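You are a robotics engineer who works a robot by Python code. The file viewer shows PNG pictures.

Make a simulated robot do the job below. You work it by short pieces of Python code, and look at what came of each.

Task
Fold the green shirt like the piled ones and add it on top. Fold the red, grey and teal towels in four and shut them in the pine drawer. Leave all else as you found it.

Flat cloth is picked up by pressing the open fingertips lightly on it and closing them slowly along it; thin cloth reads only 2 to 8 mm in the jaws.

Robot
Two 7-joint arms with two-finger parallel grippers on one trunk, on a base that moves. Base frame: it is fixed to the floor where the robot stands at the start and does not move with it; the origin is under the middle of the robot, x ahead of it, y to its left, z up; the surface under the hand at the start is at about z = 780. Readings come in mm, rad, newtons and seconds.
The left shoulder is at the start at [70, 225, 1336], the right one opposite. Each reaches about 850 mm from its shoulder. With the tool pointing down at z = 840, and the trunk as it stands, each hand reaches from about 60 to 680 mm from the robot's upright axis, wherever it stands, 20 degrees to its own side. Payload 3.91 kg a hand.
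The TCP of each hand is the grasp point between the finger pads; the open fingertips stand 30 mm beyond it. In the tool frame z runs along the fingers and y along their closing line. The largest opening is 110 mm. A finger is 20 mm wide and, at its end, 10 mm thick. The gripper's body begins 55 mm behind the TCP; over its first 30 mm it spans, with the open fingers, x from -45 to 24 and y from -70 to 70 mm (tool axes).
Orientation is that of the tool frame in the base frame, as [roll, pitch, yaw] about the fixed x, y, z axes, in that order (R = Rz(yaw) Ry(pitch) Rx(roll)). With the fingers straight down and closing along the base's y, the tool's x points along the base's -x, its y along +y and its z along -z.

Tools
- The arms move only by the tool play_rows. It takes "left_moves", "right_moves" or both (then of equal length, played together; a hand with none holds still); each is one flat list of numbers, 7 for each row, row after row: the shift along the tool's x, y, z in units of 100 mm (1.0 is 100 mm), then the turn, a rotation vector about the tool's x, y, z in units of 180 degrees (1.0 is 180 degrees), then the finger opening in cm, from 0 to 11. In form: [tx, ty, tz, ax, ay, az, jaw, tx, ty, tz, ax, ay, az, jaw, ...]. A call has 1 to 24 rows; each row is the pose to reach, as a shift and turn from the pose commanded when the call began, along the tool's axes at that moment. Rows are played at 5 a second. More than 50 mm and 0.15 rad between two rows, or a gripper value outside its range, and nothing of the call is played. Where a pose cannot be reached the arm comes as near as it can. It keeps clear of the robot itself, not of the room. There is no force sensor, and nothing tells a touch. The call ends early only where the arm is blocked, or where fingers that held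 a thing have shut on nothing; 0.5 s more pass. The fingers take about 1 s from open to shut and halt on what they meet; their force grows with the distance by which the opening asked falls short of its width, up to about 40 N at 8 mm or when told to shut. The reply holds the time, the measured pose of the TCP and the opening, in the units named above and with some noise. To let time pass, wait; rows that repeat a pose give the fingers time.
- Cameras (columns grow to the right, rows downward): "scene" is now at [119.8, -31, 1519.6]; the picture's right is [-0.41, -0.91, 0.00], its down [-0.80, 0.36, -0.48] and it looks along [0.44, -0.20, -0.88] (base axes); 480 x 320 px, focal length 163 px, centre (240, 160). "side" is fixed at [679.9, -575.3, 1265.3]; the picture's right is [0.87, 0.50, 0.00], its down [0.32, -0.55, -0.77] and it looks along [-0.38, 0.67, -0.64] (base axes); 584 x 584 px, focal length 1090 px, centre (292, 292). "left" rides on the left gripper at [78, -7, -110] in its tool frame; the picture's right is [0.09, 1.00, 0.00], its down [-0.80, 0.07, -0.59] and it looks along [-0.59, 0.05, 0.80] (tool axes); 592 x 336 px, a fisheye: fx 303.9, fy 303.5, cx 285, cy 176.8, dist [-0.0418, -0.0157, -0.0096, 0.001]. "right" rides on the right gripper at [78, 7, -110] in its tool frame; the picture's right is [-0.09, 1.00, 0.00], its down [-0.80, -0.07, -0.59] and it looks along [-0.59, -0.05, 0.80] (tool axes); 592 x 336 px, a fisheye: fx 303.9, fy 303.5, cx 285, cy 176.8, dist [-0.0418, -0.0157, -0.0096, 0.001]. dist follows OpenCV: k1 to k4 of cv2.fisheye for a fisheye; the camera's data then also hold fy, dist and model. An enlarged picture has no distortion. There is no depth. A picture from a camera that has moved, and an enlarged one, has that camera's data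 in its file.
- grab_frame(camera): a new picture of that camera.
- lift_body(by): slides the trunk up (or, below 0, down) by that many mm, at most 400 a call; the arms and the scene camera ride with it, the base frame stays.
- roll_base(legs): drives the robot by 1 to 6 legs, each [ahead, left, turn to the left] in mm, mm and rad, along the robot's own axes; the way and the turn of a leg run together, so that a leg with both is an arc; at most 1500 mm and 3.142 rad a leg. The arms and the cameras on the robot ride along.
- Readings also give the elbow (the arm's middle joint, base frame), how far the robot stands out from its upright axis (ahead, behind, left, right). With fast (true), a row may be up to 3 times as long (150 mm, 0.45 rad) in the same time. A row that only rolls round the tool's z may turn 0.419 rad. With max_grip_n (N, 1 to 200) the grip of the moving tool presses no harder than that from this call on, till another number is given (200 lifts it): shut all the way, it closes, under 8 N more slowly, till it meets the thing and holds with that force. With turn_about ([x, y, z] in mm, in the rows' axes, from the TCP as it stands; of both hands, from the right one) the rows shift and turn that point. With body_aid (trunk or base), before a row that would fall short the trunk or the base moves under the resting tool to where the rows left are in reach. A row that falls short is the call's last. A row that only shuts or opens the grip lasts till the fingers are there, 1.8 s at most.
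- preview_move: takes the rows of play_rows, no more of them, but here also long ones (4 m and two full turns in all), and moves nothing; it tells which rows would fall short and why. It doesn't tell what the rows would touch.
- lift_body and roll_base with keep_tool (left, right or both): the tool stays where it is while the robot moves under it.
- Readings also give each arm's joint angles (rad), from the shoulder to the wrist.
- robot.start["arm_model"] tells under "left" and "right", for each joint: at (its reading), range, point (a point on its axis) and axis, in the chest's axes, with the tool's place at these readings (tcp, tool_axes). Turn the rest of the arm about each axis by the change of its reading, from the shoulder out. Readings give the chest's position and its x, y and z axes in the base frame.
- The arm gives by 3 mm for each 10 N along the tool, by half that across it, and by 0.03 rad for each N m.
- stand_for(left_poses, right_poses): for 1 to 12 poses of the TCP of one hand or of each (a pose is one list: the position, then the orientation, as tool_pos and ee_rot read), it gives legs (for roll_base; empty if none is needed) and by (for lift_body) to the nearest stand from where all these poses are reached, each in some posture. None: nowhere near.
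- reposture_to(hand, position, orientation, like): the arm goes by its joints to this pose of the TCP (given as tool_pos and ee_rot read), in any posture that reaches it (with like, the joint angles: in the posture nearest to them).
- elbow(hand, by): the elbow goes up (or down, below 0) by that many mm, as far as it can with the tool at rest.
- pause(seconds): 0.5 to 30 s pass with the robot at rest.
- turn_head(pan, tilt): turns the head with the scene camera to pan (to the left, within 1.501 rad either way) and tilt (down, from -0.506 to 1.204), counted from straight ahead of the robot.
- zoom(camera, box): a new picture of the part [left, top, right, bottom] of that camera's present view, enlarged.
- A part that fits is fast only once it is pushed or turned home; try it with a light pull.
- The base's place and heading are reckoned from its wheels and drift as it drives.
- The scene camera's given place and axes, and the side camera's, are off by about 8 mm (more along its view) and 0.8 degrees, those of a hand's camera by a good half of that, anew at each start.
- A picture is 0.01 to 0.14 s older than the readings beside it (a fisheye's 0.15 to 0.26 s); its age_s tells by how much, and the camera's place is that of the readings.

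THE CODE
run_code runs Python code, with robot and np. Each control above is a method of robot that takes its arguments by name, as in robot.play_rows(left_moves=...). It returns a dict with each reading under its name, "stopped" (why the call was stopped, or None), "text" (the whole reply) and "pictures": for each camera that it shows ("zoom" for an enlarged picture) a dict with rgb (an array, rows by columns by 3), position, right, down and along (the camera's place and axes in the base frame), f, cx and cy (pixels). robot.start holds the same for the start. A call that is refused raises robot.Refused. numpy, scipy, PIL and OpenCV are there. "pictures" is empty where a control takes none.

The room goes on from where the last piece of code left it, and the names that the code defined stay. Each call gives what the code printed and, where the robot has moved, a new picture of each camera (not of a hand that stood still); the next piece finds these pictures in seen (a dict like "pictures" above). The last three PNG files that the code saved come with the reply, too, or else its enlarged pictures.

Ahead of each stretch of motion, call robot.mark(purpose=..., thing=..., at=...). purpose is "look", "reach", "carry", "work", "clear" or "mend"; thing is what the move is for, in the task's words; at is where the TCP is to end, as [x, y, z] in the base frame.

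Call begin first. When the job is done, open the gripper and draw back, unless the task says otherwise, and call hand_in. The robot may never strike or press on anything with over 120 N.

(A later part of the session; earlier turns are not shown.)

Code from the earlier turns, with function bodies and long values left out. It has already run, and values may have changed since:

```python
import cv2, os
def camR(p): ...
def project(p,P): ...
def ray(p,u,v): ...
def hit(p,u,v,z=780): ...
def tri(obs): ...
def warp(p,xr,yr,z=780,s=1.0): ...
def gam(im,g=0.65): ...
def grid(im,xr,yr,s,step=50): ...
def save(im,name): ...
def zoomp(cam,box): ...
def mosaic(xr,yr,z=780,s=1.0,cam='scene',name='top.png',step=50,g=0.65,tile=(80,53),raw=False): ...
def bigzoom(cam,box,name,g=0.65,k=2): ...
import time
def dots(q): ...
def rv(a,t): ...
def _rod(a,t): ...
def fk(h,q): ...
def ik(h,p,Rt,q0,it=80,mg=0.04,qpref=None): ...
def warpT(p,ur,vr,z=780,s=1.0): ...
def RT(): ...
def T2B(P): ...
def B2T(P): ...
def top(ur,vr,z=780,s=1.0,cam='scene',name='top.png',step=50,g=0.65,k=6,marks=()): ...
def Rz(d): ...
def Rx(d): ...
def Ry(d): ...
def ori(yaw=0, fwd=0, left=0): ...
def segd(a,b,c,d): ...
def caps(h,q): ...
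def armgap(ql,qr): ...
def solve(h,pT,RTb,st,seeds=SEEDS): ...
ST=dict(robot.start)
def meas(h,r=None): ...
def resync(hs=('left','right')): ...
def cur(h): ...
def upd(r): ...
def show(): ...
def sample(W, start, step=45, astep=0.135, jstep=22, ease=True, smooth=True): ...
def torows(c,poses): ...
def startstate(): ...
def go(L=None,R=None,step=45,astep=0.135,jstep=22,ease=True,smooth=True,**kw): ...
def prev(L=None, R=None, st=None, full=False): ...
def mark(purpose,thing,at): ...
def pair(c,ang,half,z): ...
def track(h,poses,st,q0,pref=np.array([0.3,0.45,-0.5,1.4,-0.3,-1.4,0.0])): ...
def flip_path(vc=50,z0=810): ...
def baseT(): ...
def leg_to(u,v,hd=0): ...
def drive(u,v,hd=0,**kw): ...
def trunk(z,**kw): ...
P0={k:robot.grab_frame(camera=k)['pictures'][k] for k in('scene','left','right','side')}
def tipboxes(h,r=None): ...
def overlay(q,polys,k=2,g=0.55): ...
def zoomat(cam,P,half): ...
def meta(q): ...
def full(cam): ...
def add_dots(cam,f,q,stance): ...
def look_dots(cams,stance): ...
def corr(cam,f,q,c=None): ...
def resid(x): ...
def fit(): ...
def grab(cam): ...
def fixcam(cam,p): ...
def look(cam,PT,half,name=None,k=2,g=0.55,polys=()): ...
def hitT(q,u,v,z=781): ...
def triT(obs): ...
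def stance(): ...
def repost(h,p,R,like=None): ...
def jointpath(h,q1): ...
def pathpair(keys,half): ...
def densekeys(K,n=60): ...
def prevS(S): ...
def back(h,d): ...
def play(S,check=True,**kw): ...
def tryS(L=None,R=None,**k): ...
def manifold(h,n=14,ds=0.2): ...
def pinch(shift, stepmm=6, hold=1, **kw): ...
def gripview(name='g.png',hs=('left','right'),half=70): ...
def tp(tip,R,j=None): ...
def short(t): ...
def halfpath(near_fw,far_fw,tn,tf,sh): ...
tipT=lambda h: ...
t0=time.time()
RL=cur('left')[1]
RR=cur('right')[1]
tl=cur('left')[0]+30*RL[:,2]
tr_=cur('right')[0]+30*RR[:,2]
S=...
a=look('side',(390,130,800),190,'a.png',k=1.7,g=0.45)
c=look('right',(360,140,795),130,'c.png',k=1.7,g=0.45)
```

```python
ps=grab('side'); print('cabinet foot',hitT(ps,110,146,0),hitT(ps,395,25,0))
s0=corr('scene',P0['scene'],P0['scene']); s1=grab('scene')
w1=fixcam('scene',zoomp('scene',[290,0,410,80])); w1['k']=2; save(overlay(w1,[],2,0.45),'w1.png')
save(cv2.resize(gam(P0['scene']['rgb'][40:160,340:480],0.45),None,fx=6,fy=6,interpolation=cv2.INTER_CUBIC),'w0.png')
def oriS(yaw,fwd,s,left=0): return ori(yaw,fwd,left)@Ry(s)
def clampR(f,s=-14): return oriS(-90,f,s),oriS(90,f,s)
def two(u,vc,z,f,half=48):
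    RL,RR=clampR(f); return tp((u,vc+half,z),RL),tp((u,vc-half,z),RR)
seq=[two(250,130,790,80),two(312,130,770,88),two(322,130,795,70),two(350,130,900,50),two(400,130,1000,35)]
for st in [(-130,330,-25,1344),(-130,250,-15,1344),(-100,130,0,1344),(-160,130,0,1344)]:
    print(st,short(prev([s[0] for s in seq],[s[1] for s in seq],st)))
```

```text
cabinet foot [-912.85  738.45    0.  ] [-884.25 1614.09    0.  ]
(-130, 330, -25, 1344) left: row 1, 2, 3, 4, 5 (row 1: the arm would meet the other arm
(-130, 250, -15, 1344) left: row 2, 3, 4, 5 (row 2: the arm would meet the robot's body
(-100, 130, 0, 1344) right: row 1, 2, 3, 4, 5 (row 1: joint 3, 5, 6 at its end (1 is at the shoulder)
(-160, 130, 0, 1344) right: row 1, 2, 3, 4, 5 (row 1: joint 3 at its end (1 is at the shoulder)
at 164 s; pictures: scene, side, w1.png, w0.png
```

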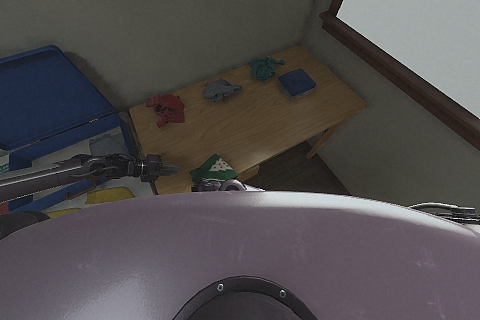

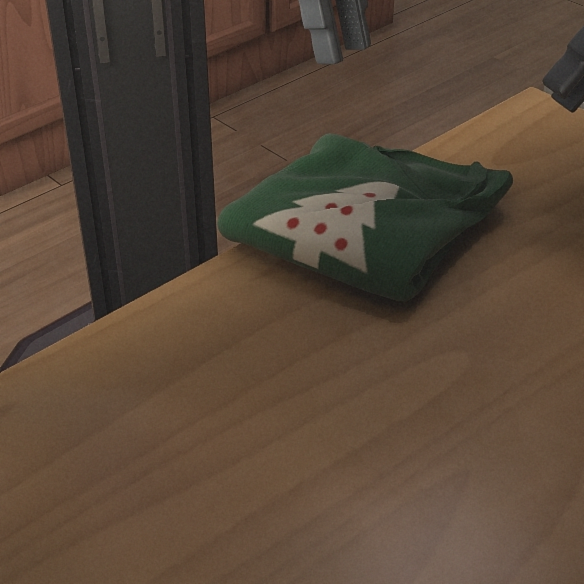

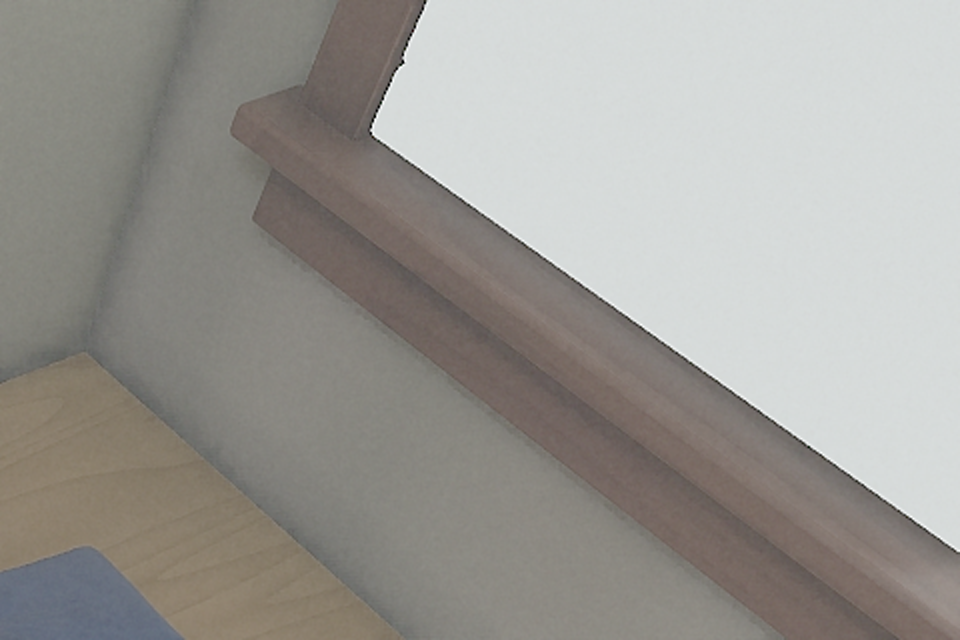

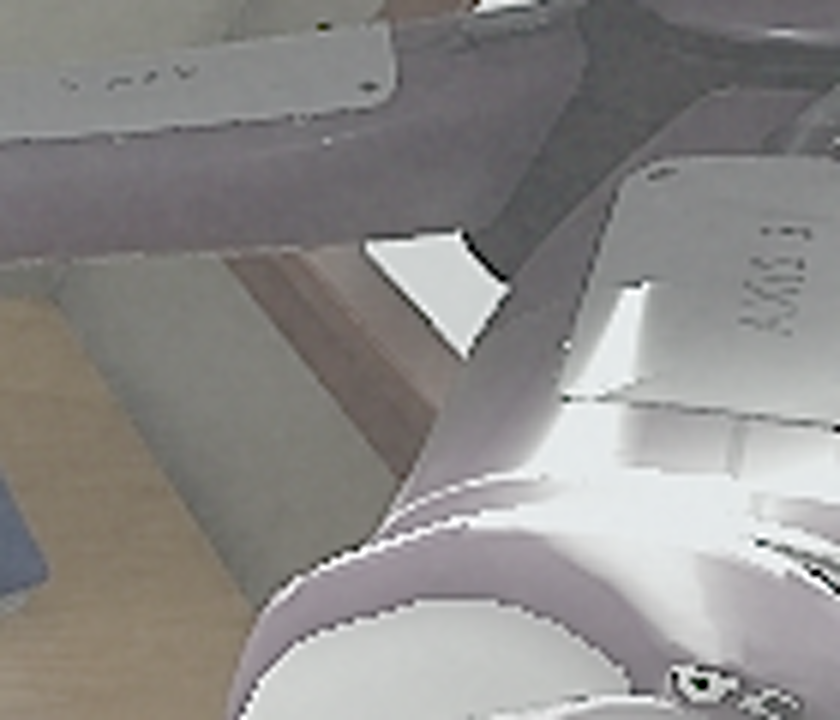

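```python
def hitv(q,u,v,vv):
    k=q.get('k',1); o=B2T(q['position']); d=RT().T@ray(q,u/k,v/k); return o+d*(vv-o[1])/d[1]
def hitu(q,u,v,uu):
    k=q.get('k',1); o=B2T(q['position']); d=RT().T@ray(q,u/k,v/k); return o+d*(uu-o[0])/d[0]
sb=hitv(w1,302,85,-852); print('sill',sb,hitT(w1,238,106,sb[2]))
mark('reach','green shirt',(260,130,780))
t0=time.time(); drive(-130,132,0); show()
RL,RR=clampR(80)
PRE={'left':tp((235,182,805),RL),'right':tp((235,80,805),RR)}
for h in PRE:
  for pref in (np.array([0.0,0.2,-0.6,1.2,0.2,0.2,0.0]),np.array([0.1,0.5,-1.0,1.2,0.5,0.2,0.0])):
    q,e=track(h,[PRE[h]]*4,stance(),pref+np.array([0,0,0,0,0,0,-1]),pref)[-1]; J=jointpath(h,q); print(h,q,round(e,1),J[[0,2,4,6,8]].tolist())
print(short(prev(R=[tp((170,120,860),ori(45,45)),PRE['right']])))
```

```text
sill [ 855.39 -852.   1016.19] [ 857.14 -794.11 1016.19]
left T [219.  427.7 887.3] d [0. 0. 0.] jaw 24.6 q [1.016, 1.422, -1.925, 1.766, -0.262, 0.469, -0.667]
right T [124.1 266.  899.5] d [0. 0. 0.] jaw 24.2 q [0.223, 0.148, -1.3, 1.812, -0.389, -1.496, 1.108]
t 165.9 base [-128.  132.] 1.0 chest z 1343.8 out [420.0, 260.0, 580.0, 310.0]
left [-0.5   0.17 -0.65  1.41  0.46  0.49 -1.41] 0.0 [[221.0, 428.0, 889.0], [245.0, 284.0, 873.0], [250.0, 162.0, 883.0], [255.0, 129.0, 879.0], [206.0, 189.0, 810.0]]
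left [-0.29  0.32 -1.04  1.34  0.87  0.33 -1.11] 0.0 [[221.0, 428.0, 889.0], [254.0, 318.0, 861.0], [262.0, 215.0, 853.0], [254.0, 168.0, 845.0], [206.0, 189.0, 810.0]]
right [-0.52  0.18 -0.63  1.42  0.48  0.5  -1.38] 0.0 [[127.0, 267.0, 902.0], [146.0, 310.0, 873.0], [196.0, 291.0, 849.0], [230.0, 200.0, 822.0], [206.0, 73.0, 810.0]]
right [-0.31  0.34 -1.03  1.35  0.9   0.33 -1.09] 0.0 [[127.0, 267.0, 902.0], [142.0, 292.0, 853.0], [186.0, 265.0, 816.0], [219.0, 180.0, 797.0], [206.0, 73.0, 810.0]]
right: row 2 (row 2: joint 3, 6 at its end (1 is at the shoulder)
at 166 s; pictures: scene, right, left, side
```

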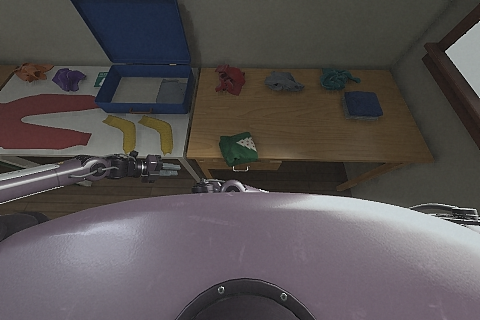

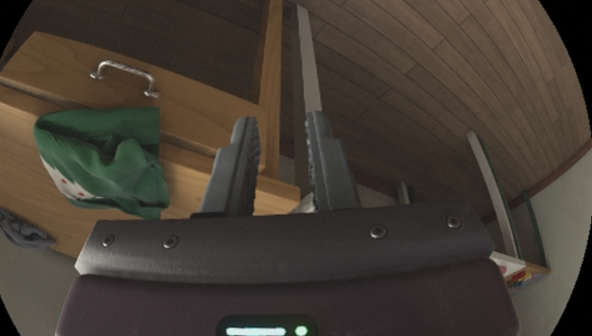

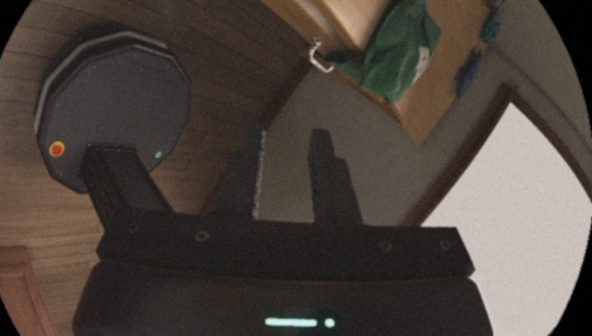

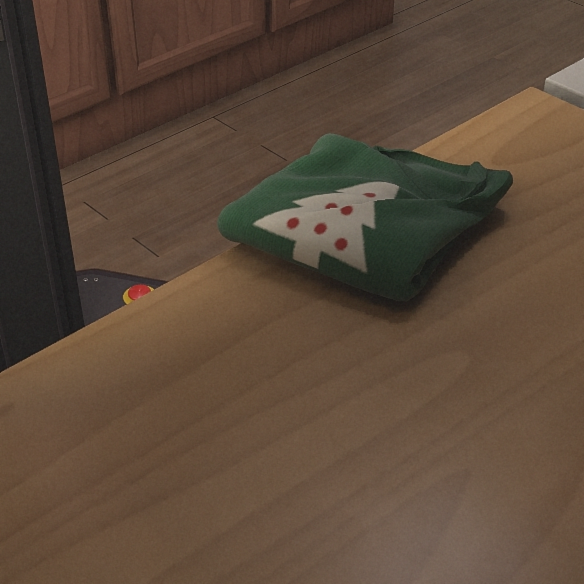

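```python
sc=look('scene',(320,125,750),48,'s.png',k=2.6,g=0.45)
c=look('right',(310,130,750),85,'c.png',k=1.8,g=0.45)
b=look('left',(310,130,750),60,'b.png',k=1.5,g=0.45)
```

```text
at 166 s; pictures: s.png, c.png, b.png
```

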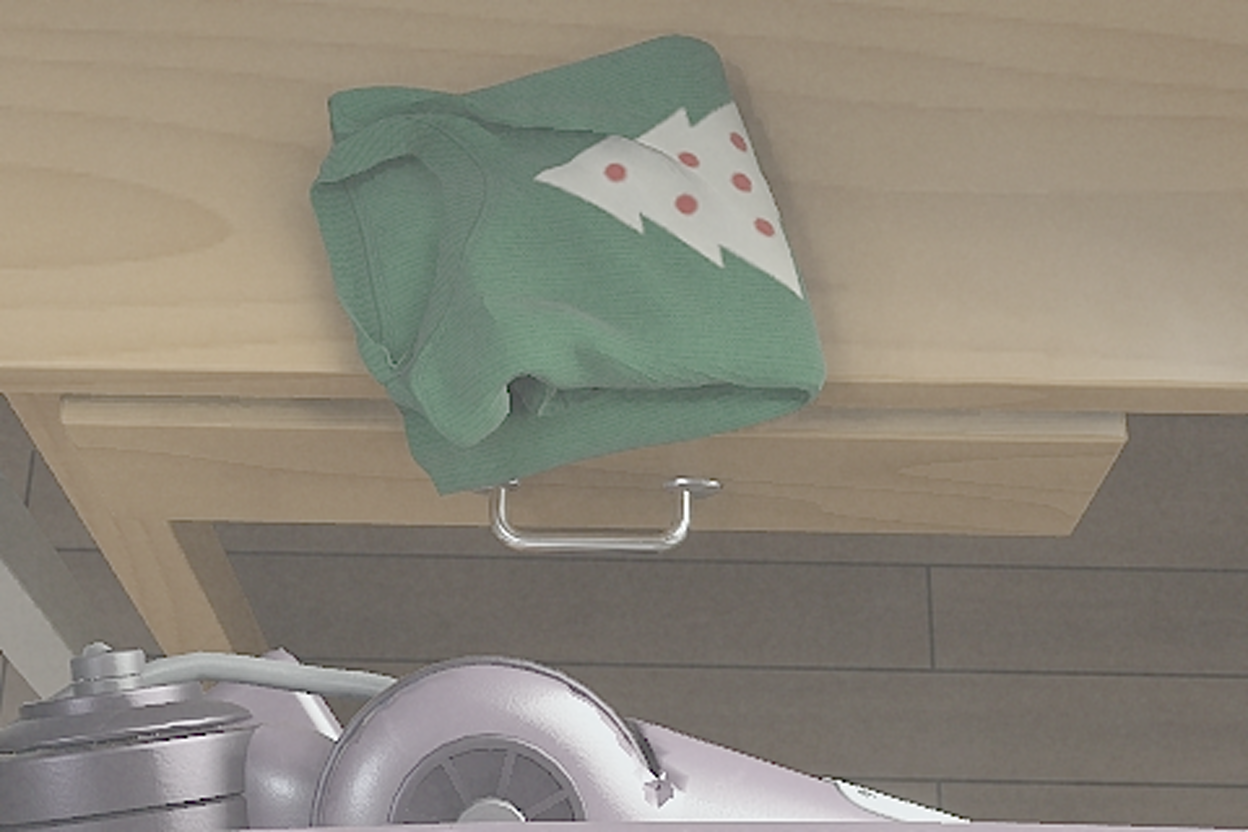

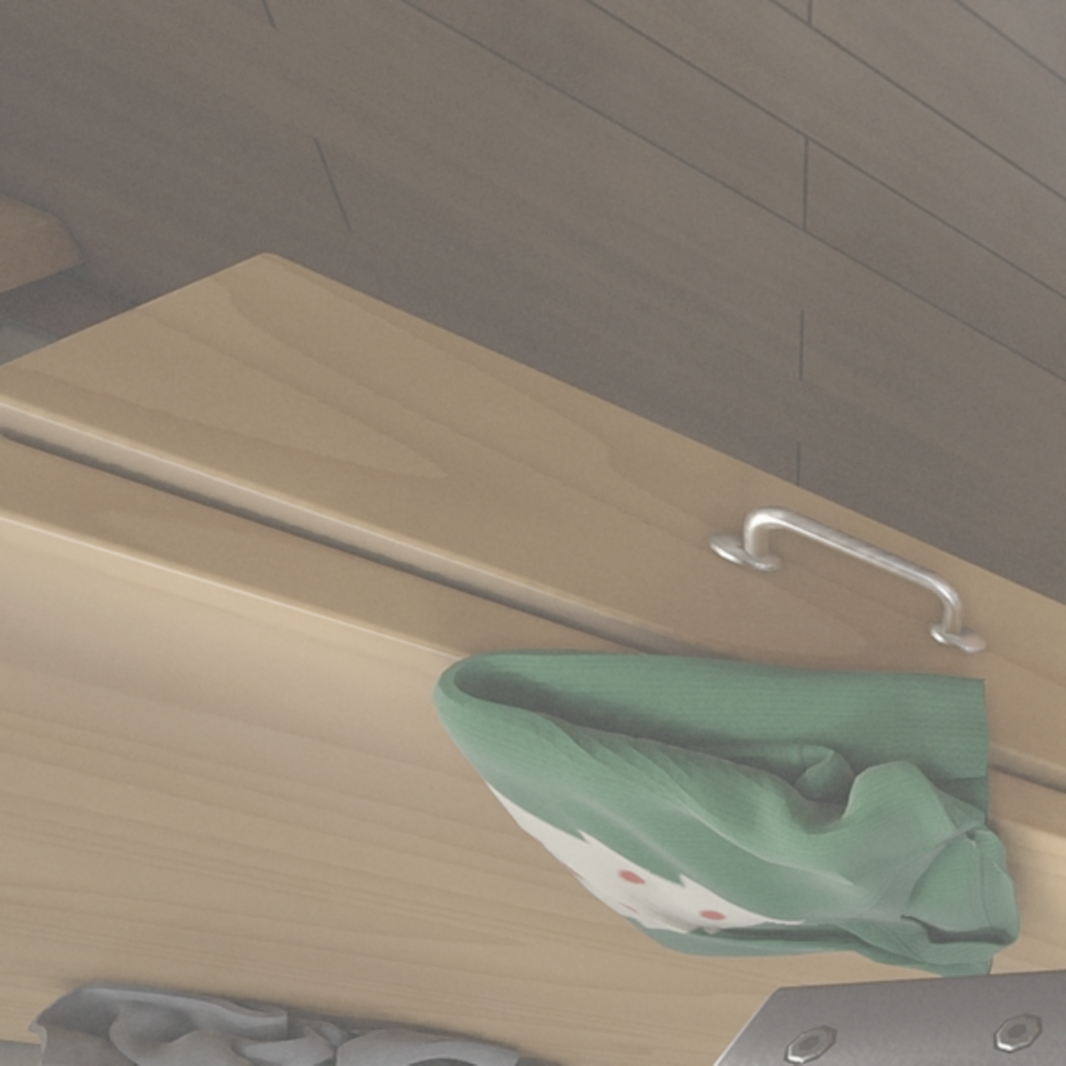

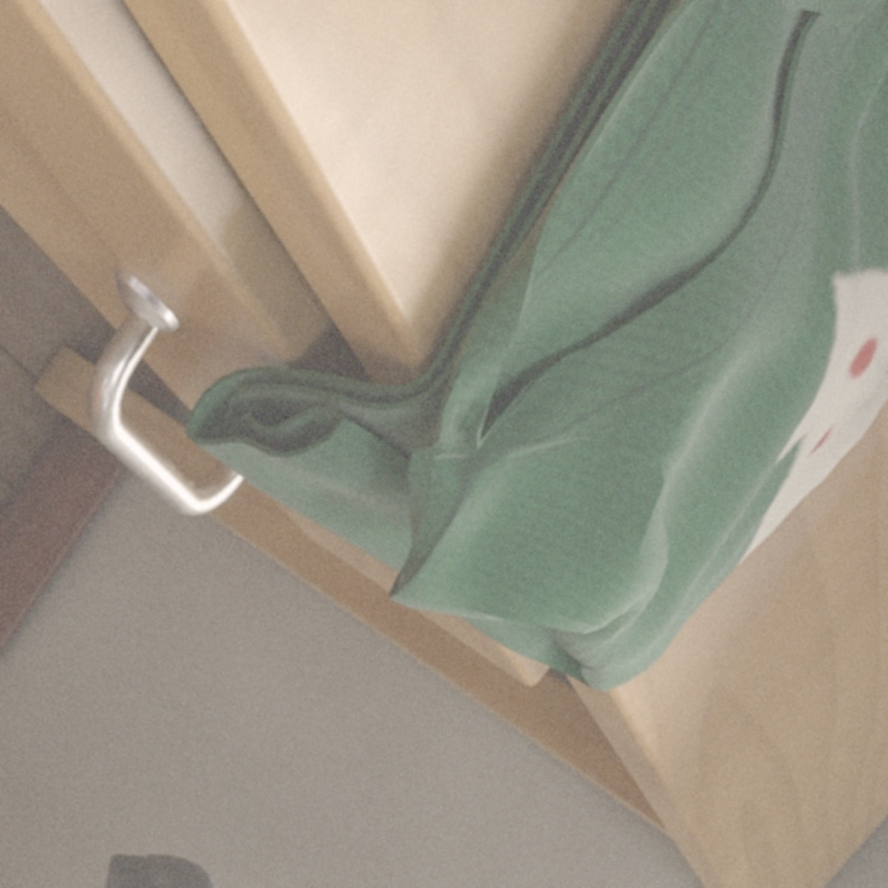

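```python
for n,o in [('hem corner',[(sc,441,493),(c,984,680),(b,190,430)]),('shoulder',[(sc,470,445),(c,900,762),(b,393,597)]),('fold near',[(sc,812,392),(c,450,680)]),
 ('handle R foot',[(sc,690,485),(c,748,553)]),('handle L foot',[(sc,497,484),(c,956,638),(b,148,303)]),('handle R bend',[(sc,676,541),(c,763,518),(b,200,505)]),('handle L bend',[(sc,508,538),(c,944,589),(b,105,420)]),
 ('drawer low R',[(sc,1071,535),(c,266,252)]),('drawer top R',[(sc,1127,438),(b,530,685)]),('dot top',[(sc,615,172),(c,712,915),(b,862,358)])]:
    print(n,triT(o))
for x in[(60,372),(1240,384)]: print('edge',hitT(sc,*x,780))
print('drawer top L',hitu(sc,63,420,318))
for x in[(330,97),(680,37),(722,60),(822,380),(312,190)]: print(hitT(sc,*x,797))
```

```text
hem corner (array([294.4, 198.5, 729.9]), array([0.1, 0.7, 0.8]))
shoulder (array([291.2, 182.9, 787.8]), array([0.9, 0.9, 0.2]))
fold near (array([311.2,  54.8, 795.9]), array([0.2, 0.2]))
handle R foot (array([315.4,  95.5, 687.6]), array([0.8, 0.8]))
handle L foot (array([314.9, 179. , 689.5]), array([0.9, 0.9, 0.2]))
handle R bend (array([289.6, 102.4, 690.2]), array([0.2, 0.8, 0.7]))
handle L bend (array([288.4, 171.8, 692.3]), array([1.1, 1.3, 0.6]))
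drawer low R (array([314.5, -77.6, 633.2]), array([1.1, 1.1]))
drawer top R (array([314.8, -76.5, 742.7]), array([1.5, 1.5]))
dot top (array([390.3, 129.6, 821.1]), array([1. , 0.9, 0.4]))
edge [323.21 344.29 780.  ]
edge [ 323.89 -112.31  780.  ]
drawer top L [318.   350.5  744.91]
[438.22 244.78 797.  ]
[468.5  104.03 797.  ]
[457.69  87.07 797.  ]
[315.8  51.1 797. ]
[395.43 249.23 797.  ]
at 166 s; pictures: none, as the robot has not moved
```

```python
t0=time.time()
mark('reach','green shirt',(285,182,800))
RL,RR=clampR(88)
pr_=tp((230,-25,800),RR); pl_=tp((255,105,792),RL)
pref=np.array([-0.2,0.3,-0.8,1.3,0.6,0.4,-1.2])
for h,P in(('right',pr_),('left',pl_)):
    q,e=track(h,[P]*4,stance(),pref,pref)[-1]; print(h,q,e,jointpath(h,q)[[2,4,6]].tolist())
    repost(h,P[0],P[1],like=q)
show(); print(time.time()-t0)
b=look('left',(305,120,775),110,'b.png',k=1.6,g=0.45)
```

```text
right [-0.42  0.39 -0.75  1.26  0.8   0.67 -0.99] 2.3011709785257887e-13 [[159.0, 284.0, 843.0], [218.0, 226.0, 798.0], [243.0, 99.0, 778.0]]
left [-0.27 -0.06 -0.79  0.97  0.68  0.71 -1.32] 1.3639432939824178e-13 [[283.0, 294.0, 869.0], [305.0, 166.0, 870.0], [299.0, 110.0, 856.0]]
left T [225.9 112.4 792.8] d [0. 0. 0.] jaw 24.6 q [-0.258, -0.049, -0.803, 0.969, 0.705, 0.703, -1.293]
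right T [200.8 -34.1 800.6] d [-0.  -1.4 -0.3] jaw 24.2 q [-0.414, 0.396, -0.75, 1.262, 0.798, 0.663, -0.993]
t 173.7 base [-128.  132.] 1.0 chest z 1344.2 out [390.0, 260.0, 290.0, 410.0]
13.550979614257812
at 174 s; pictures: scene, right, left, side, b.png
```

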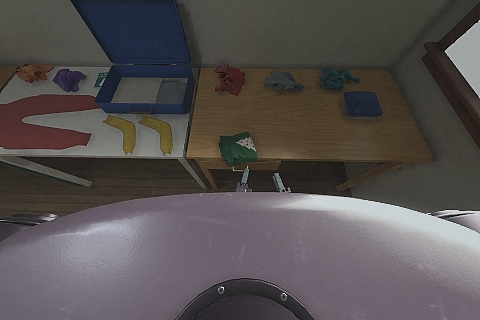

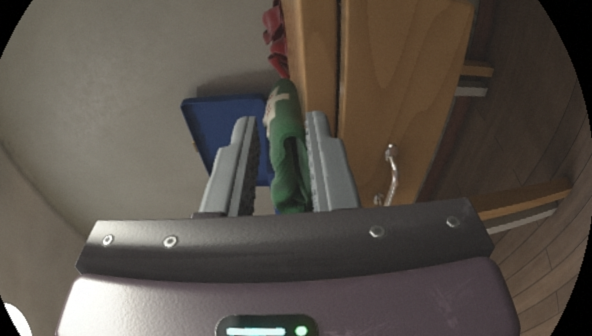

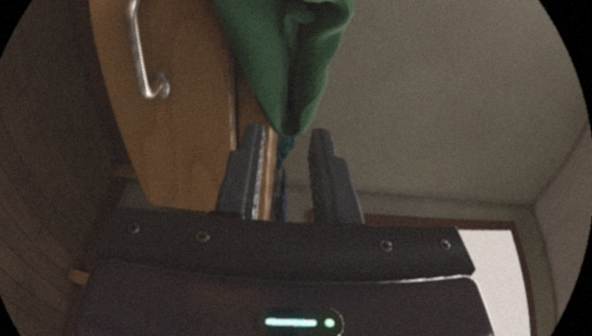

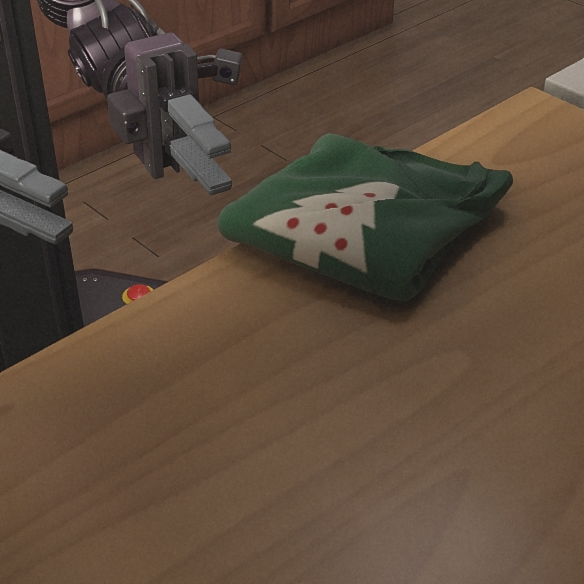

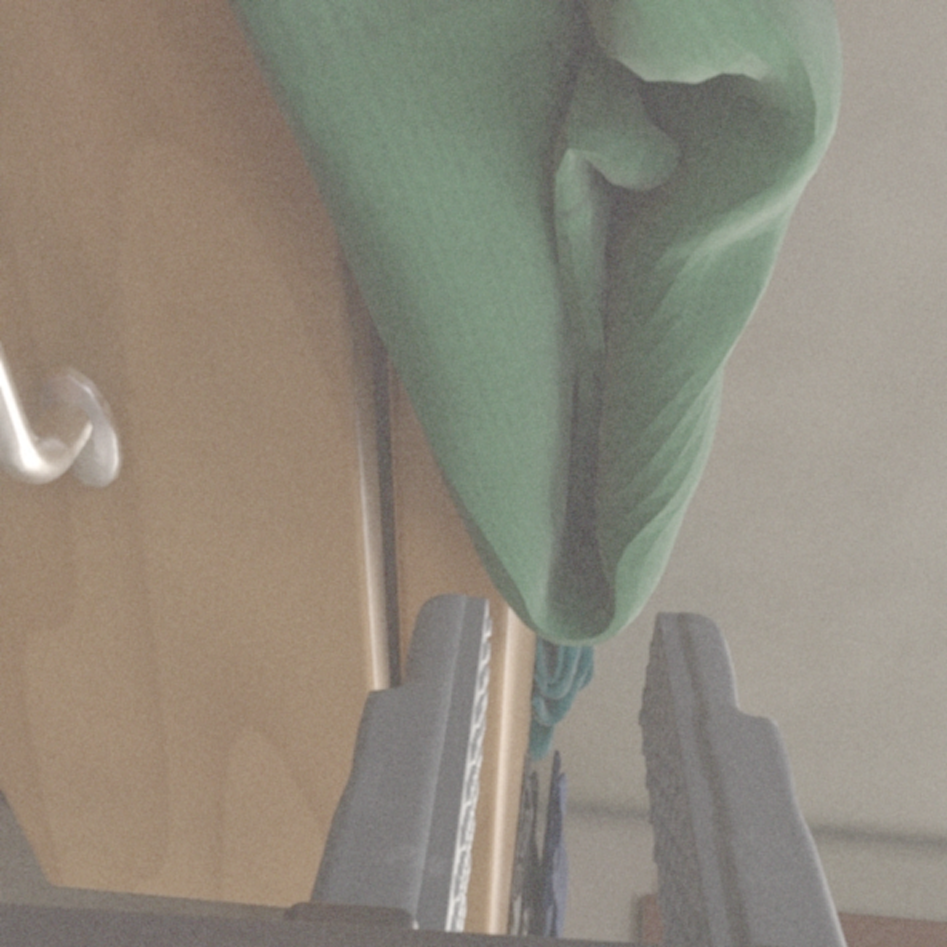

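```python
for x,uu in[((232,0),298),((345,250),301),((420,420),304),((480,550),307),((520,620),310)]: print(hitu(b,*x,uu))
for x,uu in[((838,60),310),((780,240),315),((715,420),316),((690,75),295)]: print('top',hitu(b,*x,uu))
print('table top edge',hitu(b,530,660,323),'slab bottom',hitu(b,398,600,321),'handle foot',hitu(b,85,428,316))
```

```text
[298.   176.54 739.17]
[301.   144.65 750.86]
[304.   114.64 761.46]
[307.    84.69 772.59]
[310.    64.31 781.55]
top [310.   174.31 821.12]
top [315.   147.41 819.74]
top [316.   113.57 815.6 ]
top [295.   174.74 799.62]
table top edge [323.    40.12 784.18] slab bottom [321.    56.98 752.6 ] handle foot [316.    97.81 693.  ]
at 174 s; pictures: none, as the robot has not moved
```

```python
t0=time.time()
RL,RR=clampR(88)
S=tryS([tp((275,90,793),RL,72),tp((311,88,793),RL,72),tp((313.5,108,805),RL,72),tp((314,145,810),RL,72),tp((314,180,811),RL,72)],step=16,jstep=20)
play(S); show(); print(time.time()-t0)
b=look('left',(305,170,785),130,'b.png',k=1.6,g=0.45); c=look('right',(305,150,785),60,'c.png',k=1.4,g=0.45)
```

```text
12 every row is in reach
left T [285.5 187.7 812.6] d [0.6 0.4 0.6] jaw 71.8 q [-0.211, 0.154, -0.766, 1.168, 0.621, 0.548, -1.23]
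right T [201.2 -32.7 800.7] d [ 0.3 -0.  -0.2] jaw 24.2 q [-0.412, 0.394, -0.75, 1.262, 0.798, 0.661, -0.995]
t 176.6 base [-128.  132.] 1.0 chest z 1344.2 out [450.0, 260.0, 340.0, 410.0]
32.472654581069946
at 177 s; pictures: scene, left, side, b.png, c.png
```

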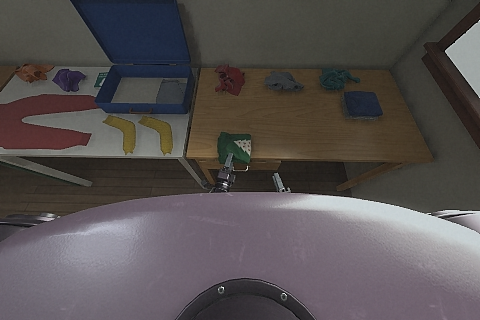

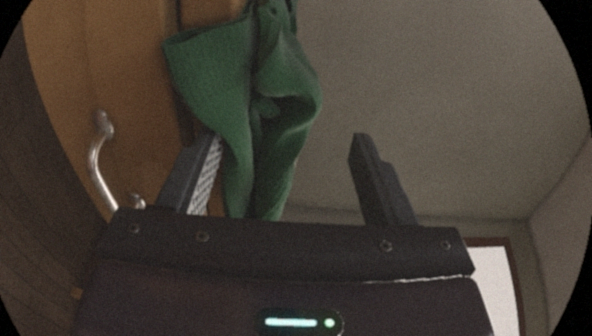

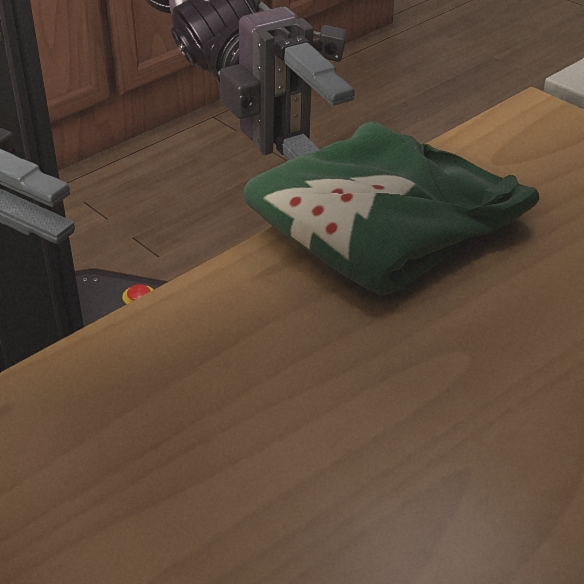

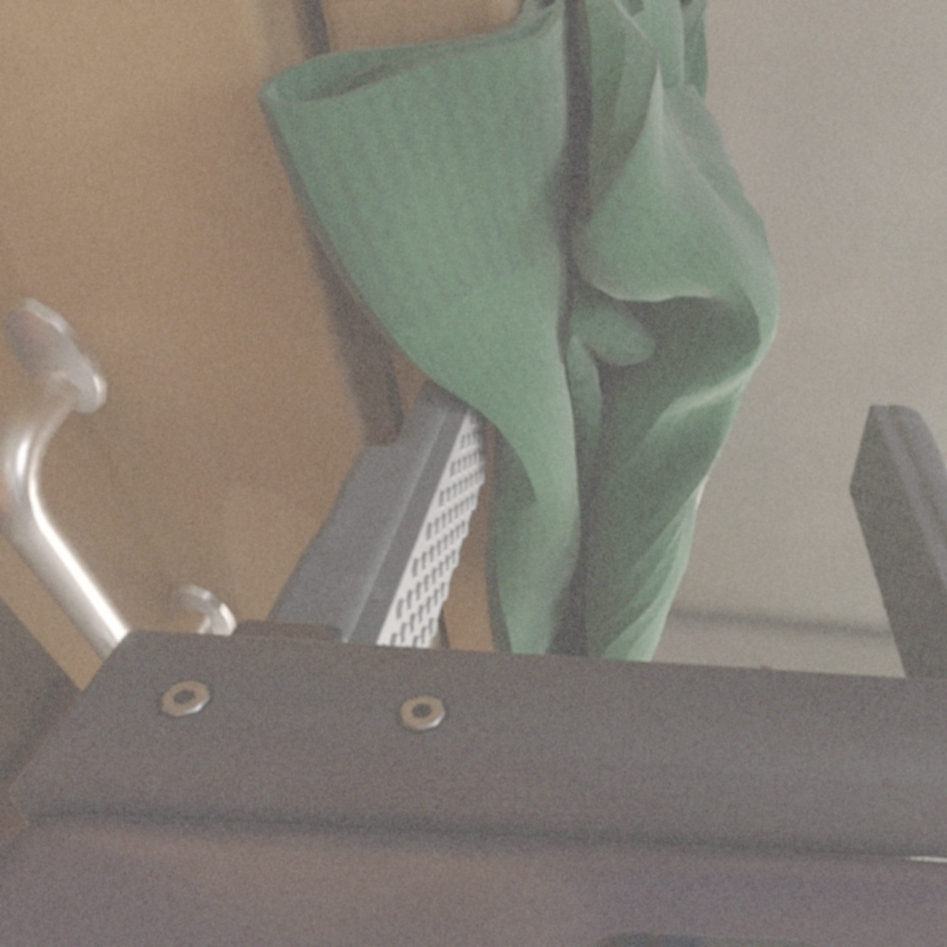

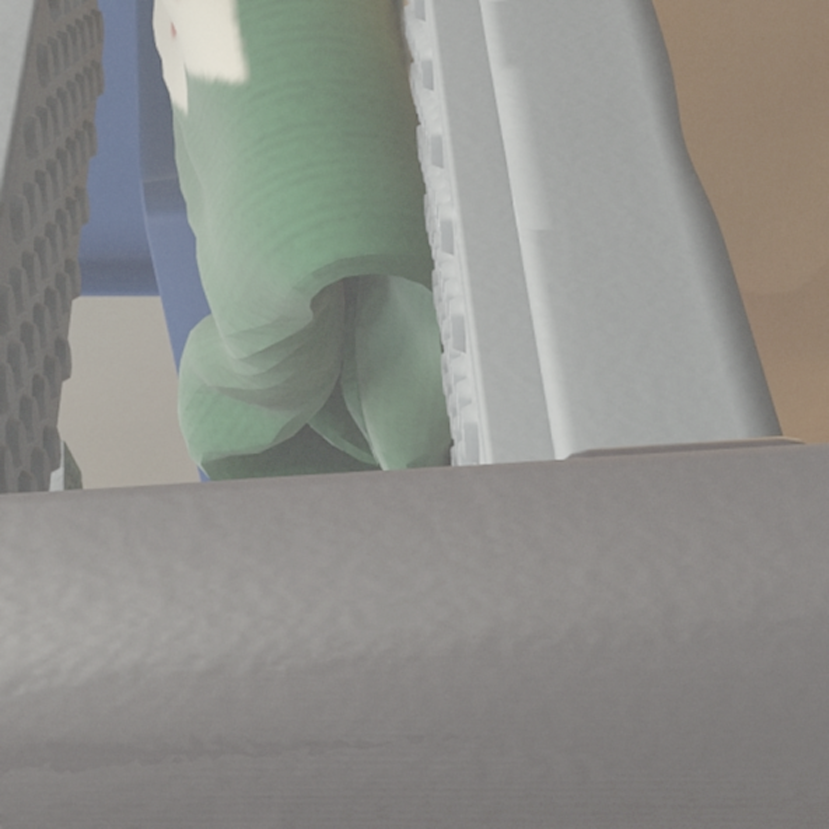

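```python
t=top((260,500),(30,330),z=800,s=3,cam='scene',name='t.png',step=20)
sc=look('scene',(330,180,780),34,'s.png',k=2.4,g=0.45); print(tipT('left'))
```

```text
[314.6  180.42 811.54]
at 177 s; pictures: t.png, s.png
```

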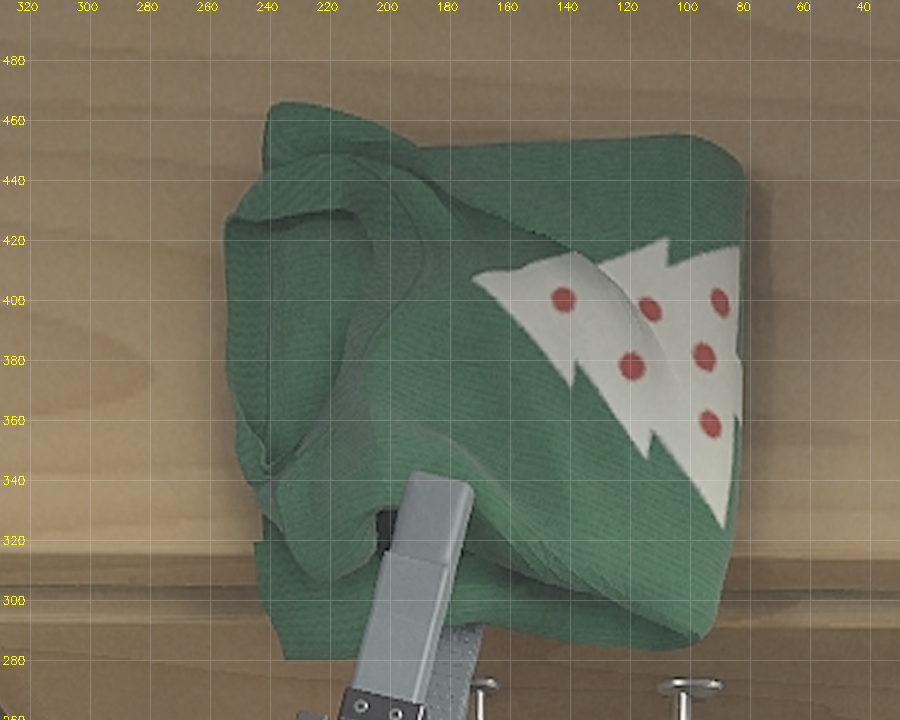

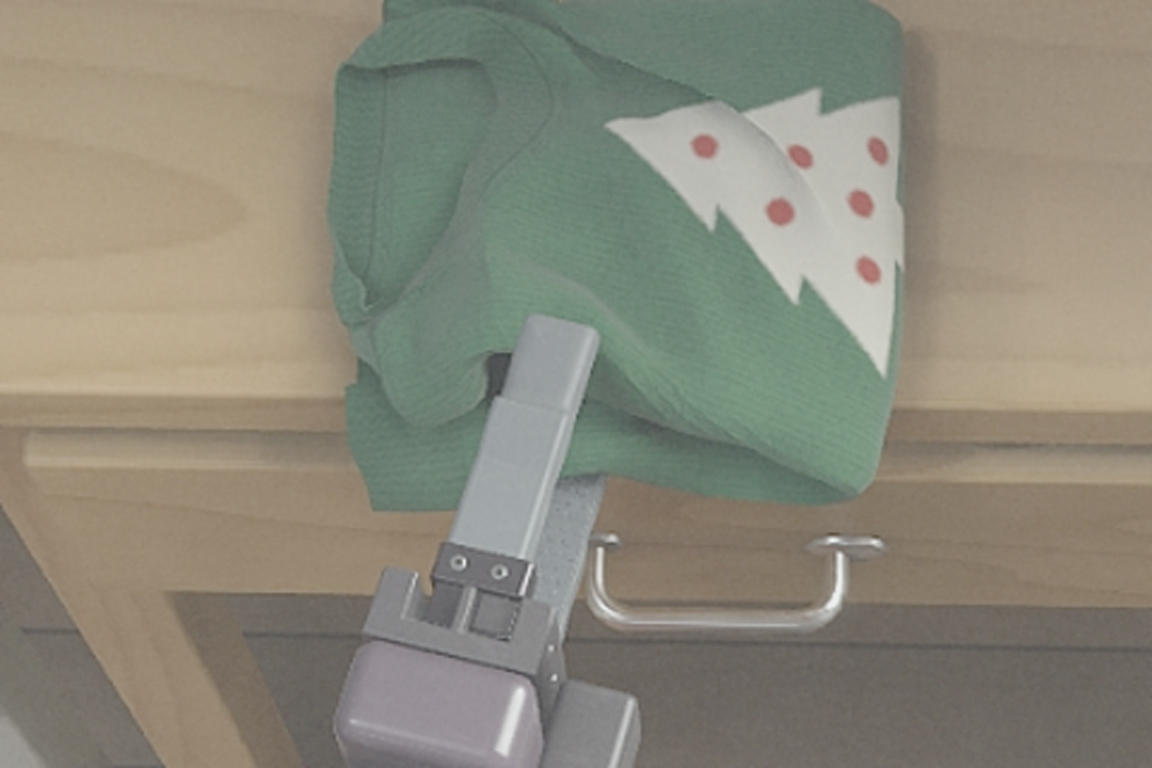

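```python
t0=time.time()
mark('reach','green shirt',(285,100,790))
RL,RR=clampR(88)
S=tryS(R=[tp((255,70,795),RR,68),tp((285,104,793),RR,68),tp((314,108,793),RR,68)],step=25,jstep=25)
play(S)
c=look('right',(305,110,790),110,'c.png',k=1.3,g=0.45); show(); print(time.time()-t0)
```

```text
9 every row is in reach
left T [285.2 187.8 811.9] d [ 0.3  0.5 -0.1] jaw 71.8 q [-0.213, 0.152, -0.766, 1.164, 0.623, 0.552, -1.23]
right T [285.9 101.1 794.6] d [1.  0.4 0.6] jaw 67.1 q [-0.152, 0.068, -0.812, 0.995, 0.73, 0.593, -1.157]
t 179.3 base [-128.  132.] 1.0 chest z 1344.2 out [450.0, 260.0, 340.0, 310.0]
46.49922156333923
at 179 s; pictures: scene, right, side, c.png
```

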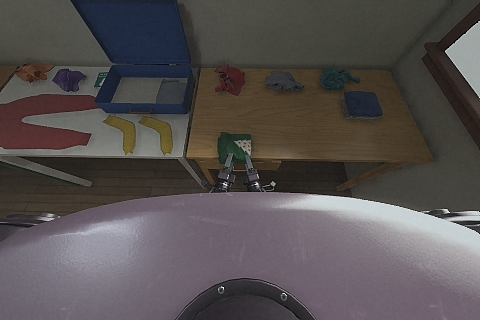

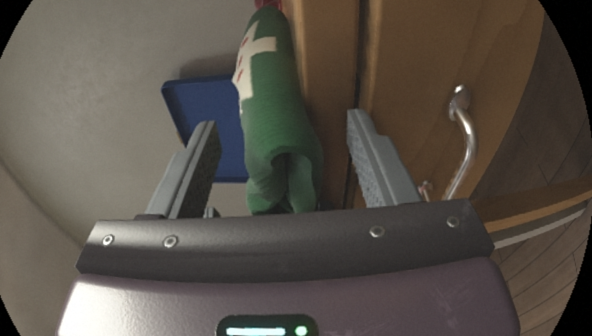

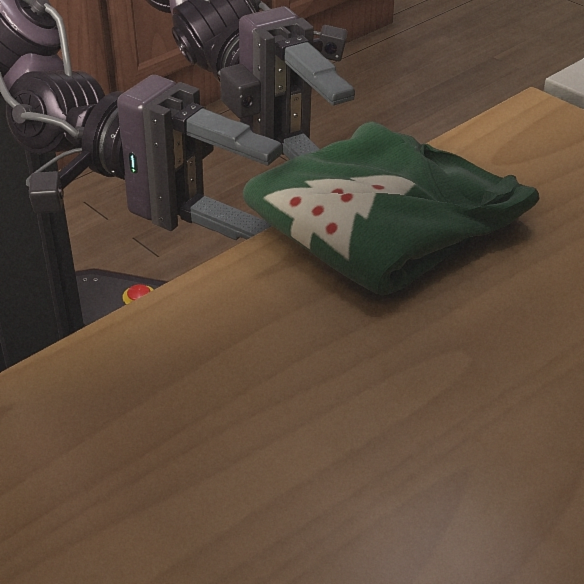

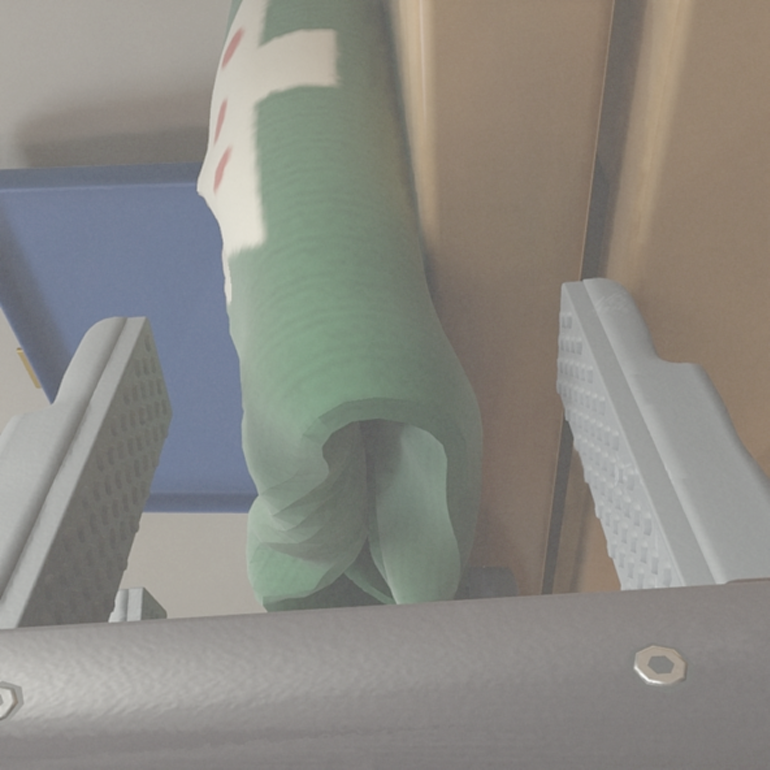

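```python
t0=time.time()
def shut(h,shift=(0,0,0),R=None):
    p,R0_=cur(h); return play({h:[(p+np.array(shift,float),R0_ if R is None else R,0.)]*2},check=False)
mark('carry','green shirt',(570,-605,850))
shut('right',(1,0,0)); print(ST['right_gripper_width'])
S=tryS([tp((314,200,813),RL,72),tp((314,222,816),RL,70),tp((314,226,828),RL,62)],[tp((314,108,796),RR),tp((314,108,800),RR),tp((314,108,808),RR)],step=12)
play(S); show(); print(time.time()-t0)
b=look('left',(315,220,805),130,'b.png',k=1.5,g=0.45); sc=look('scene',(350,180,790),34,'s.png',k=2.2,g=0.45)
```

```text
7.0
6 every row is in reach
left T [285.  233.5 828.9] d [ 0.1  0.3 -0.1] jaw 61.6 q [-0.262, 0.288, -0.74, 1.314, 0.604, 0.499, -1.19]
right T [284.9 101.2 808.8] d [-0.1  0.5 -0.2] jaw 7.0 q [-0.176, 0.112, -0.834, 1.096, 0.73, 0.536, -1.178]
t 183.0 base [-128.  132.] 1.0 chest z 1344.2 out [450.0, 260.0, 380.0, 320.0]
78.95312070846558
at 183 s; pictures: scene, right, left, side, b.png, s.png
```

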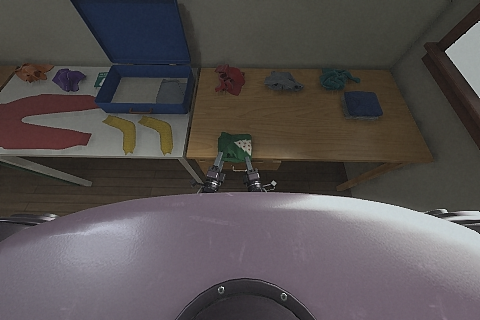

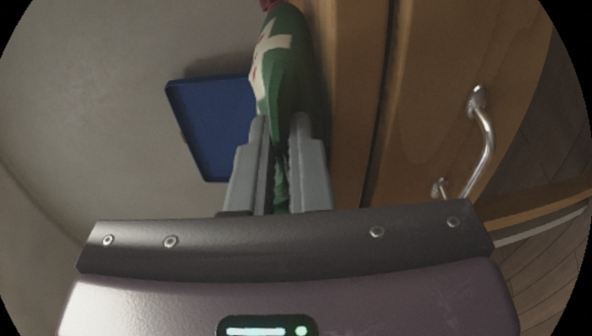

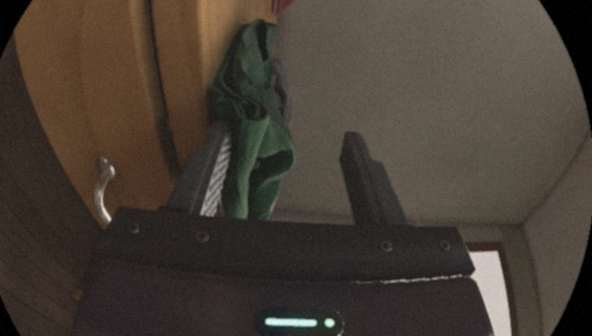

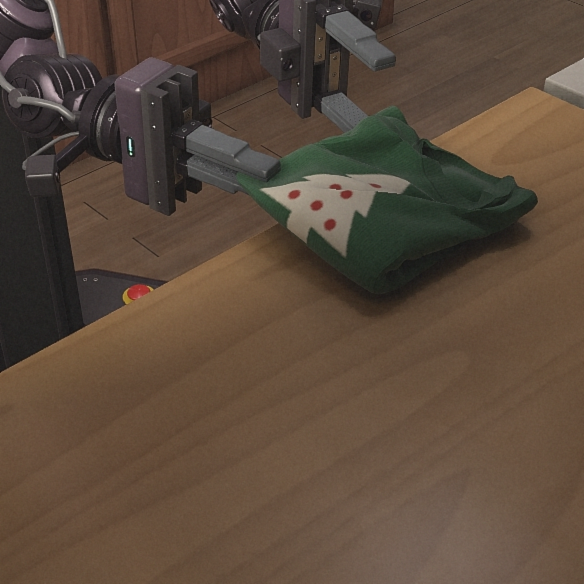

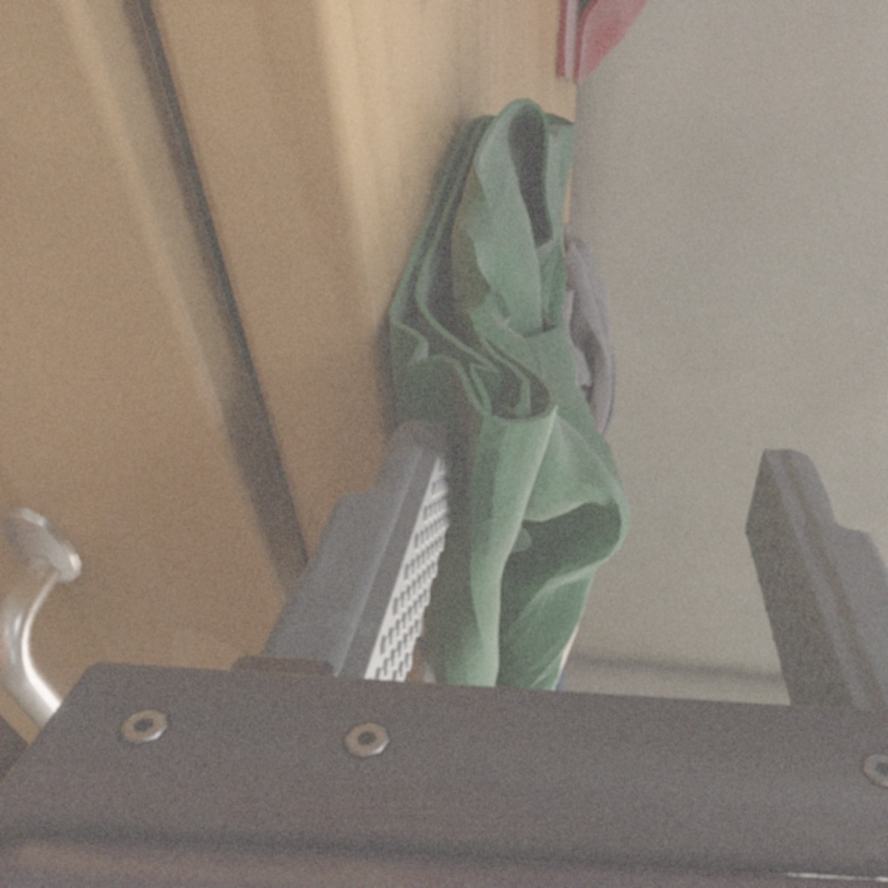

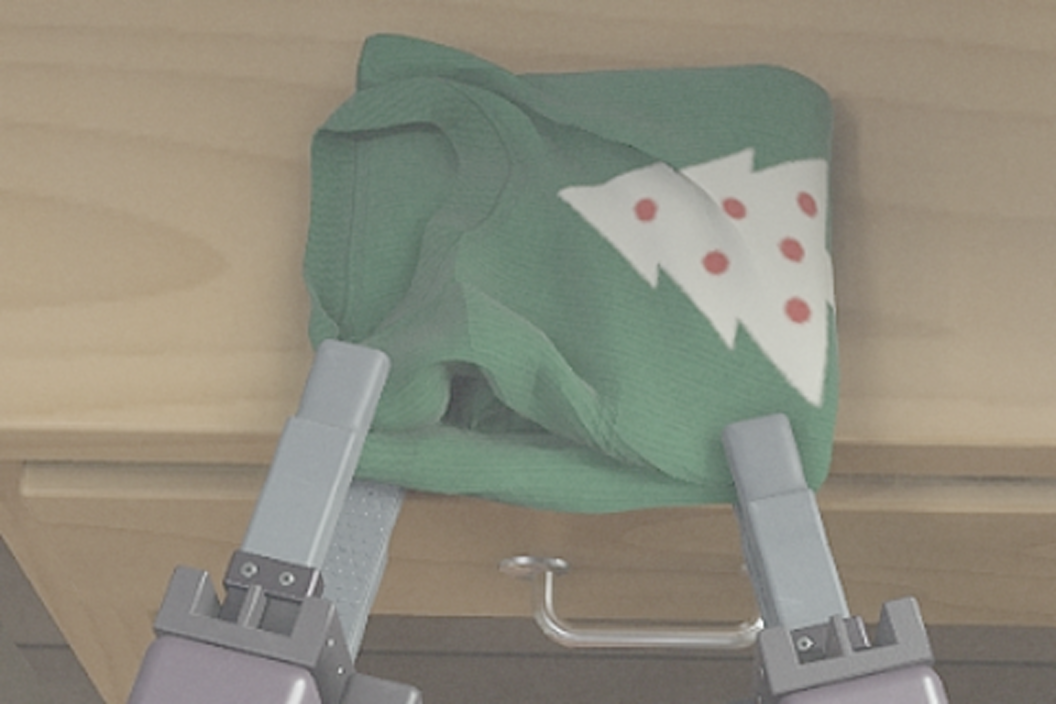

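```python
t0=time.time()
RL2=clampR(82)[0]
S=tryS([tp((324,223,828),RL,56),tp((335,221,820),RL2,42)],step=10,ease=False)
play(S)
p,R=cur('left'); play({'left':[(p+[0,0,-3],R,28.),(p+[0,0,-8],R,14.),(p+[0,0,-12],R,0.),(p+[0,0,-12],R,0.)]},check=False)
show(); print(time.time()-t0)
b=look('left',(330,220,805),110,'b.png',k=1.5,g=0.45); sc=look('scene',(350,180,790),34,'s.png',k=2.2,g=0.45)
```

```text
3 every row is in reach
left T [305.9 228.3 812.1] d [-0.3  0.1  0. ] jaw 5.9 q [-0.211, 0.272, -0.735, 1.29, 0.539, 0.382, -1.176]
right T [285.  101.2 808.8] d [ 0.   0.5 -0.2] jaw 7.0 q [-0.176, 0.112, -0.834, 1.096, 0.731, 0.536, -1.178]
t 185.5 base [-128.  132.] 1.0 chest z 1344.2 out [470.0, 260.0, 370.0, 320.0]
55.85394072532654
at 186 s; pictures: scene, left, side, b.png, s.png
```

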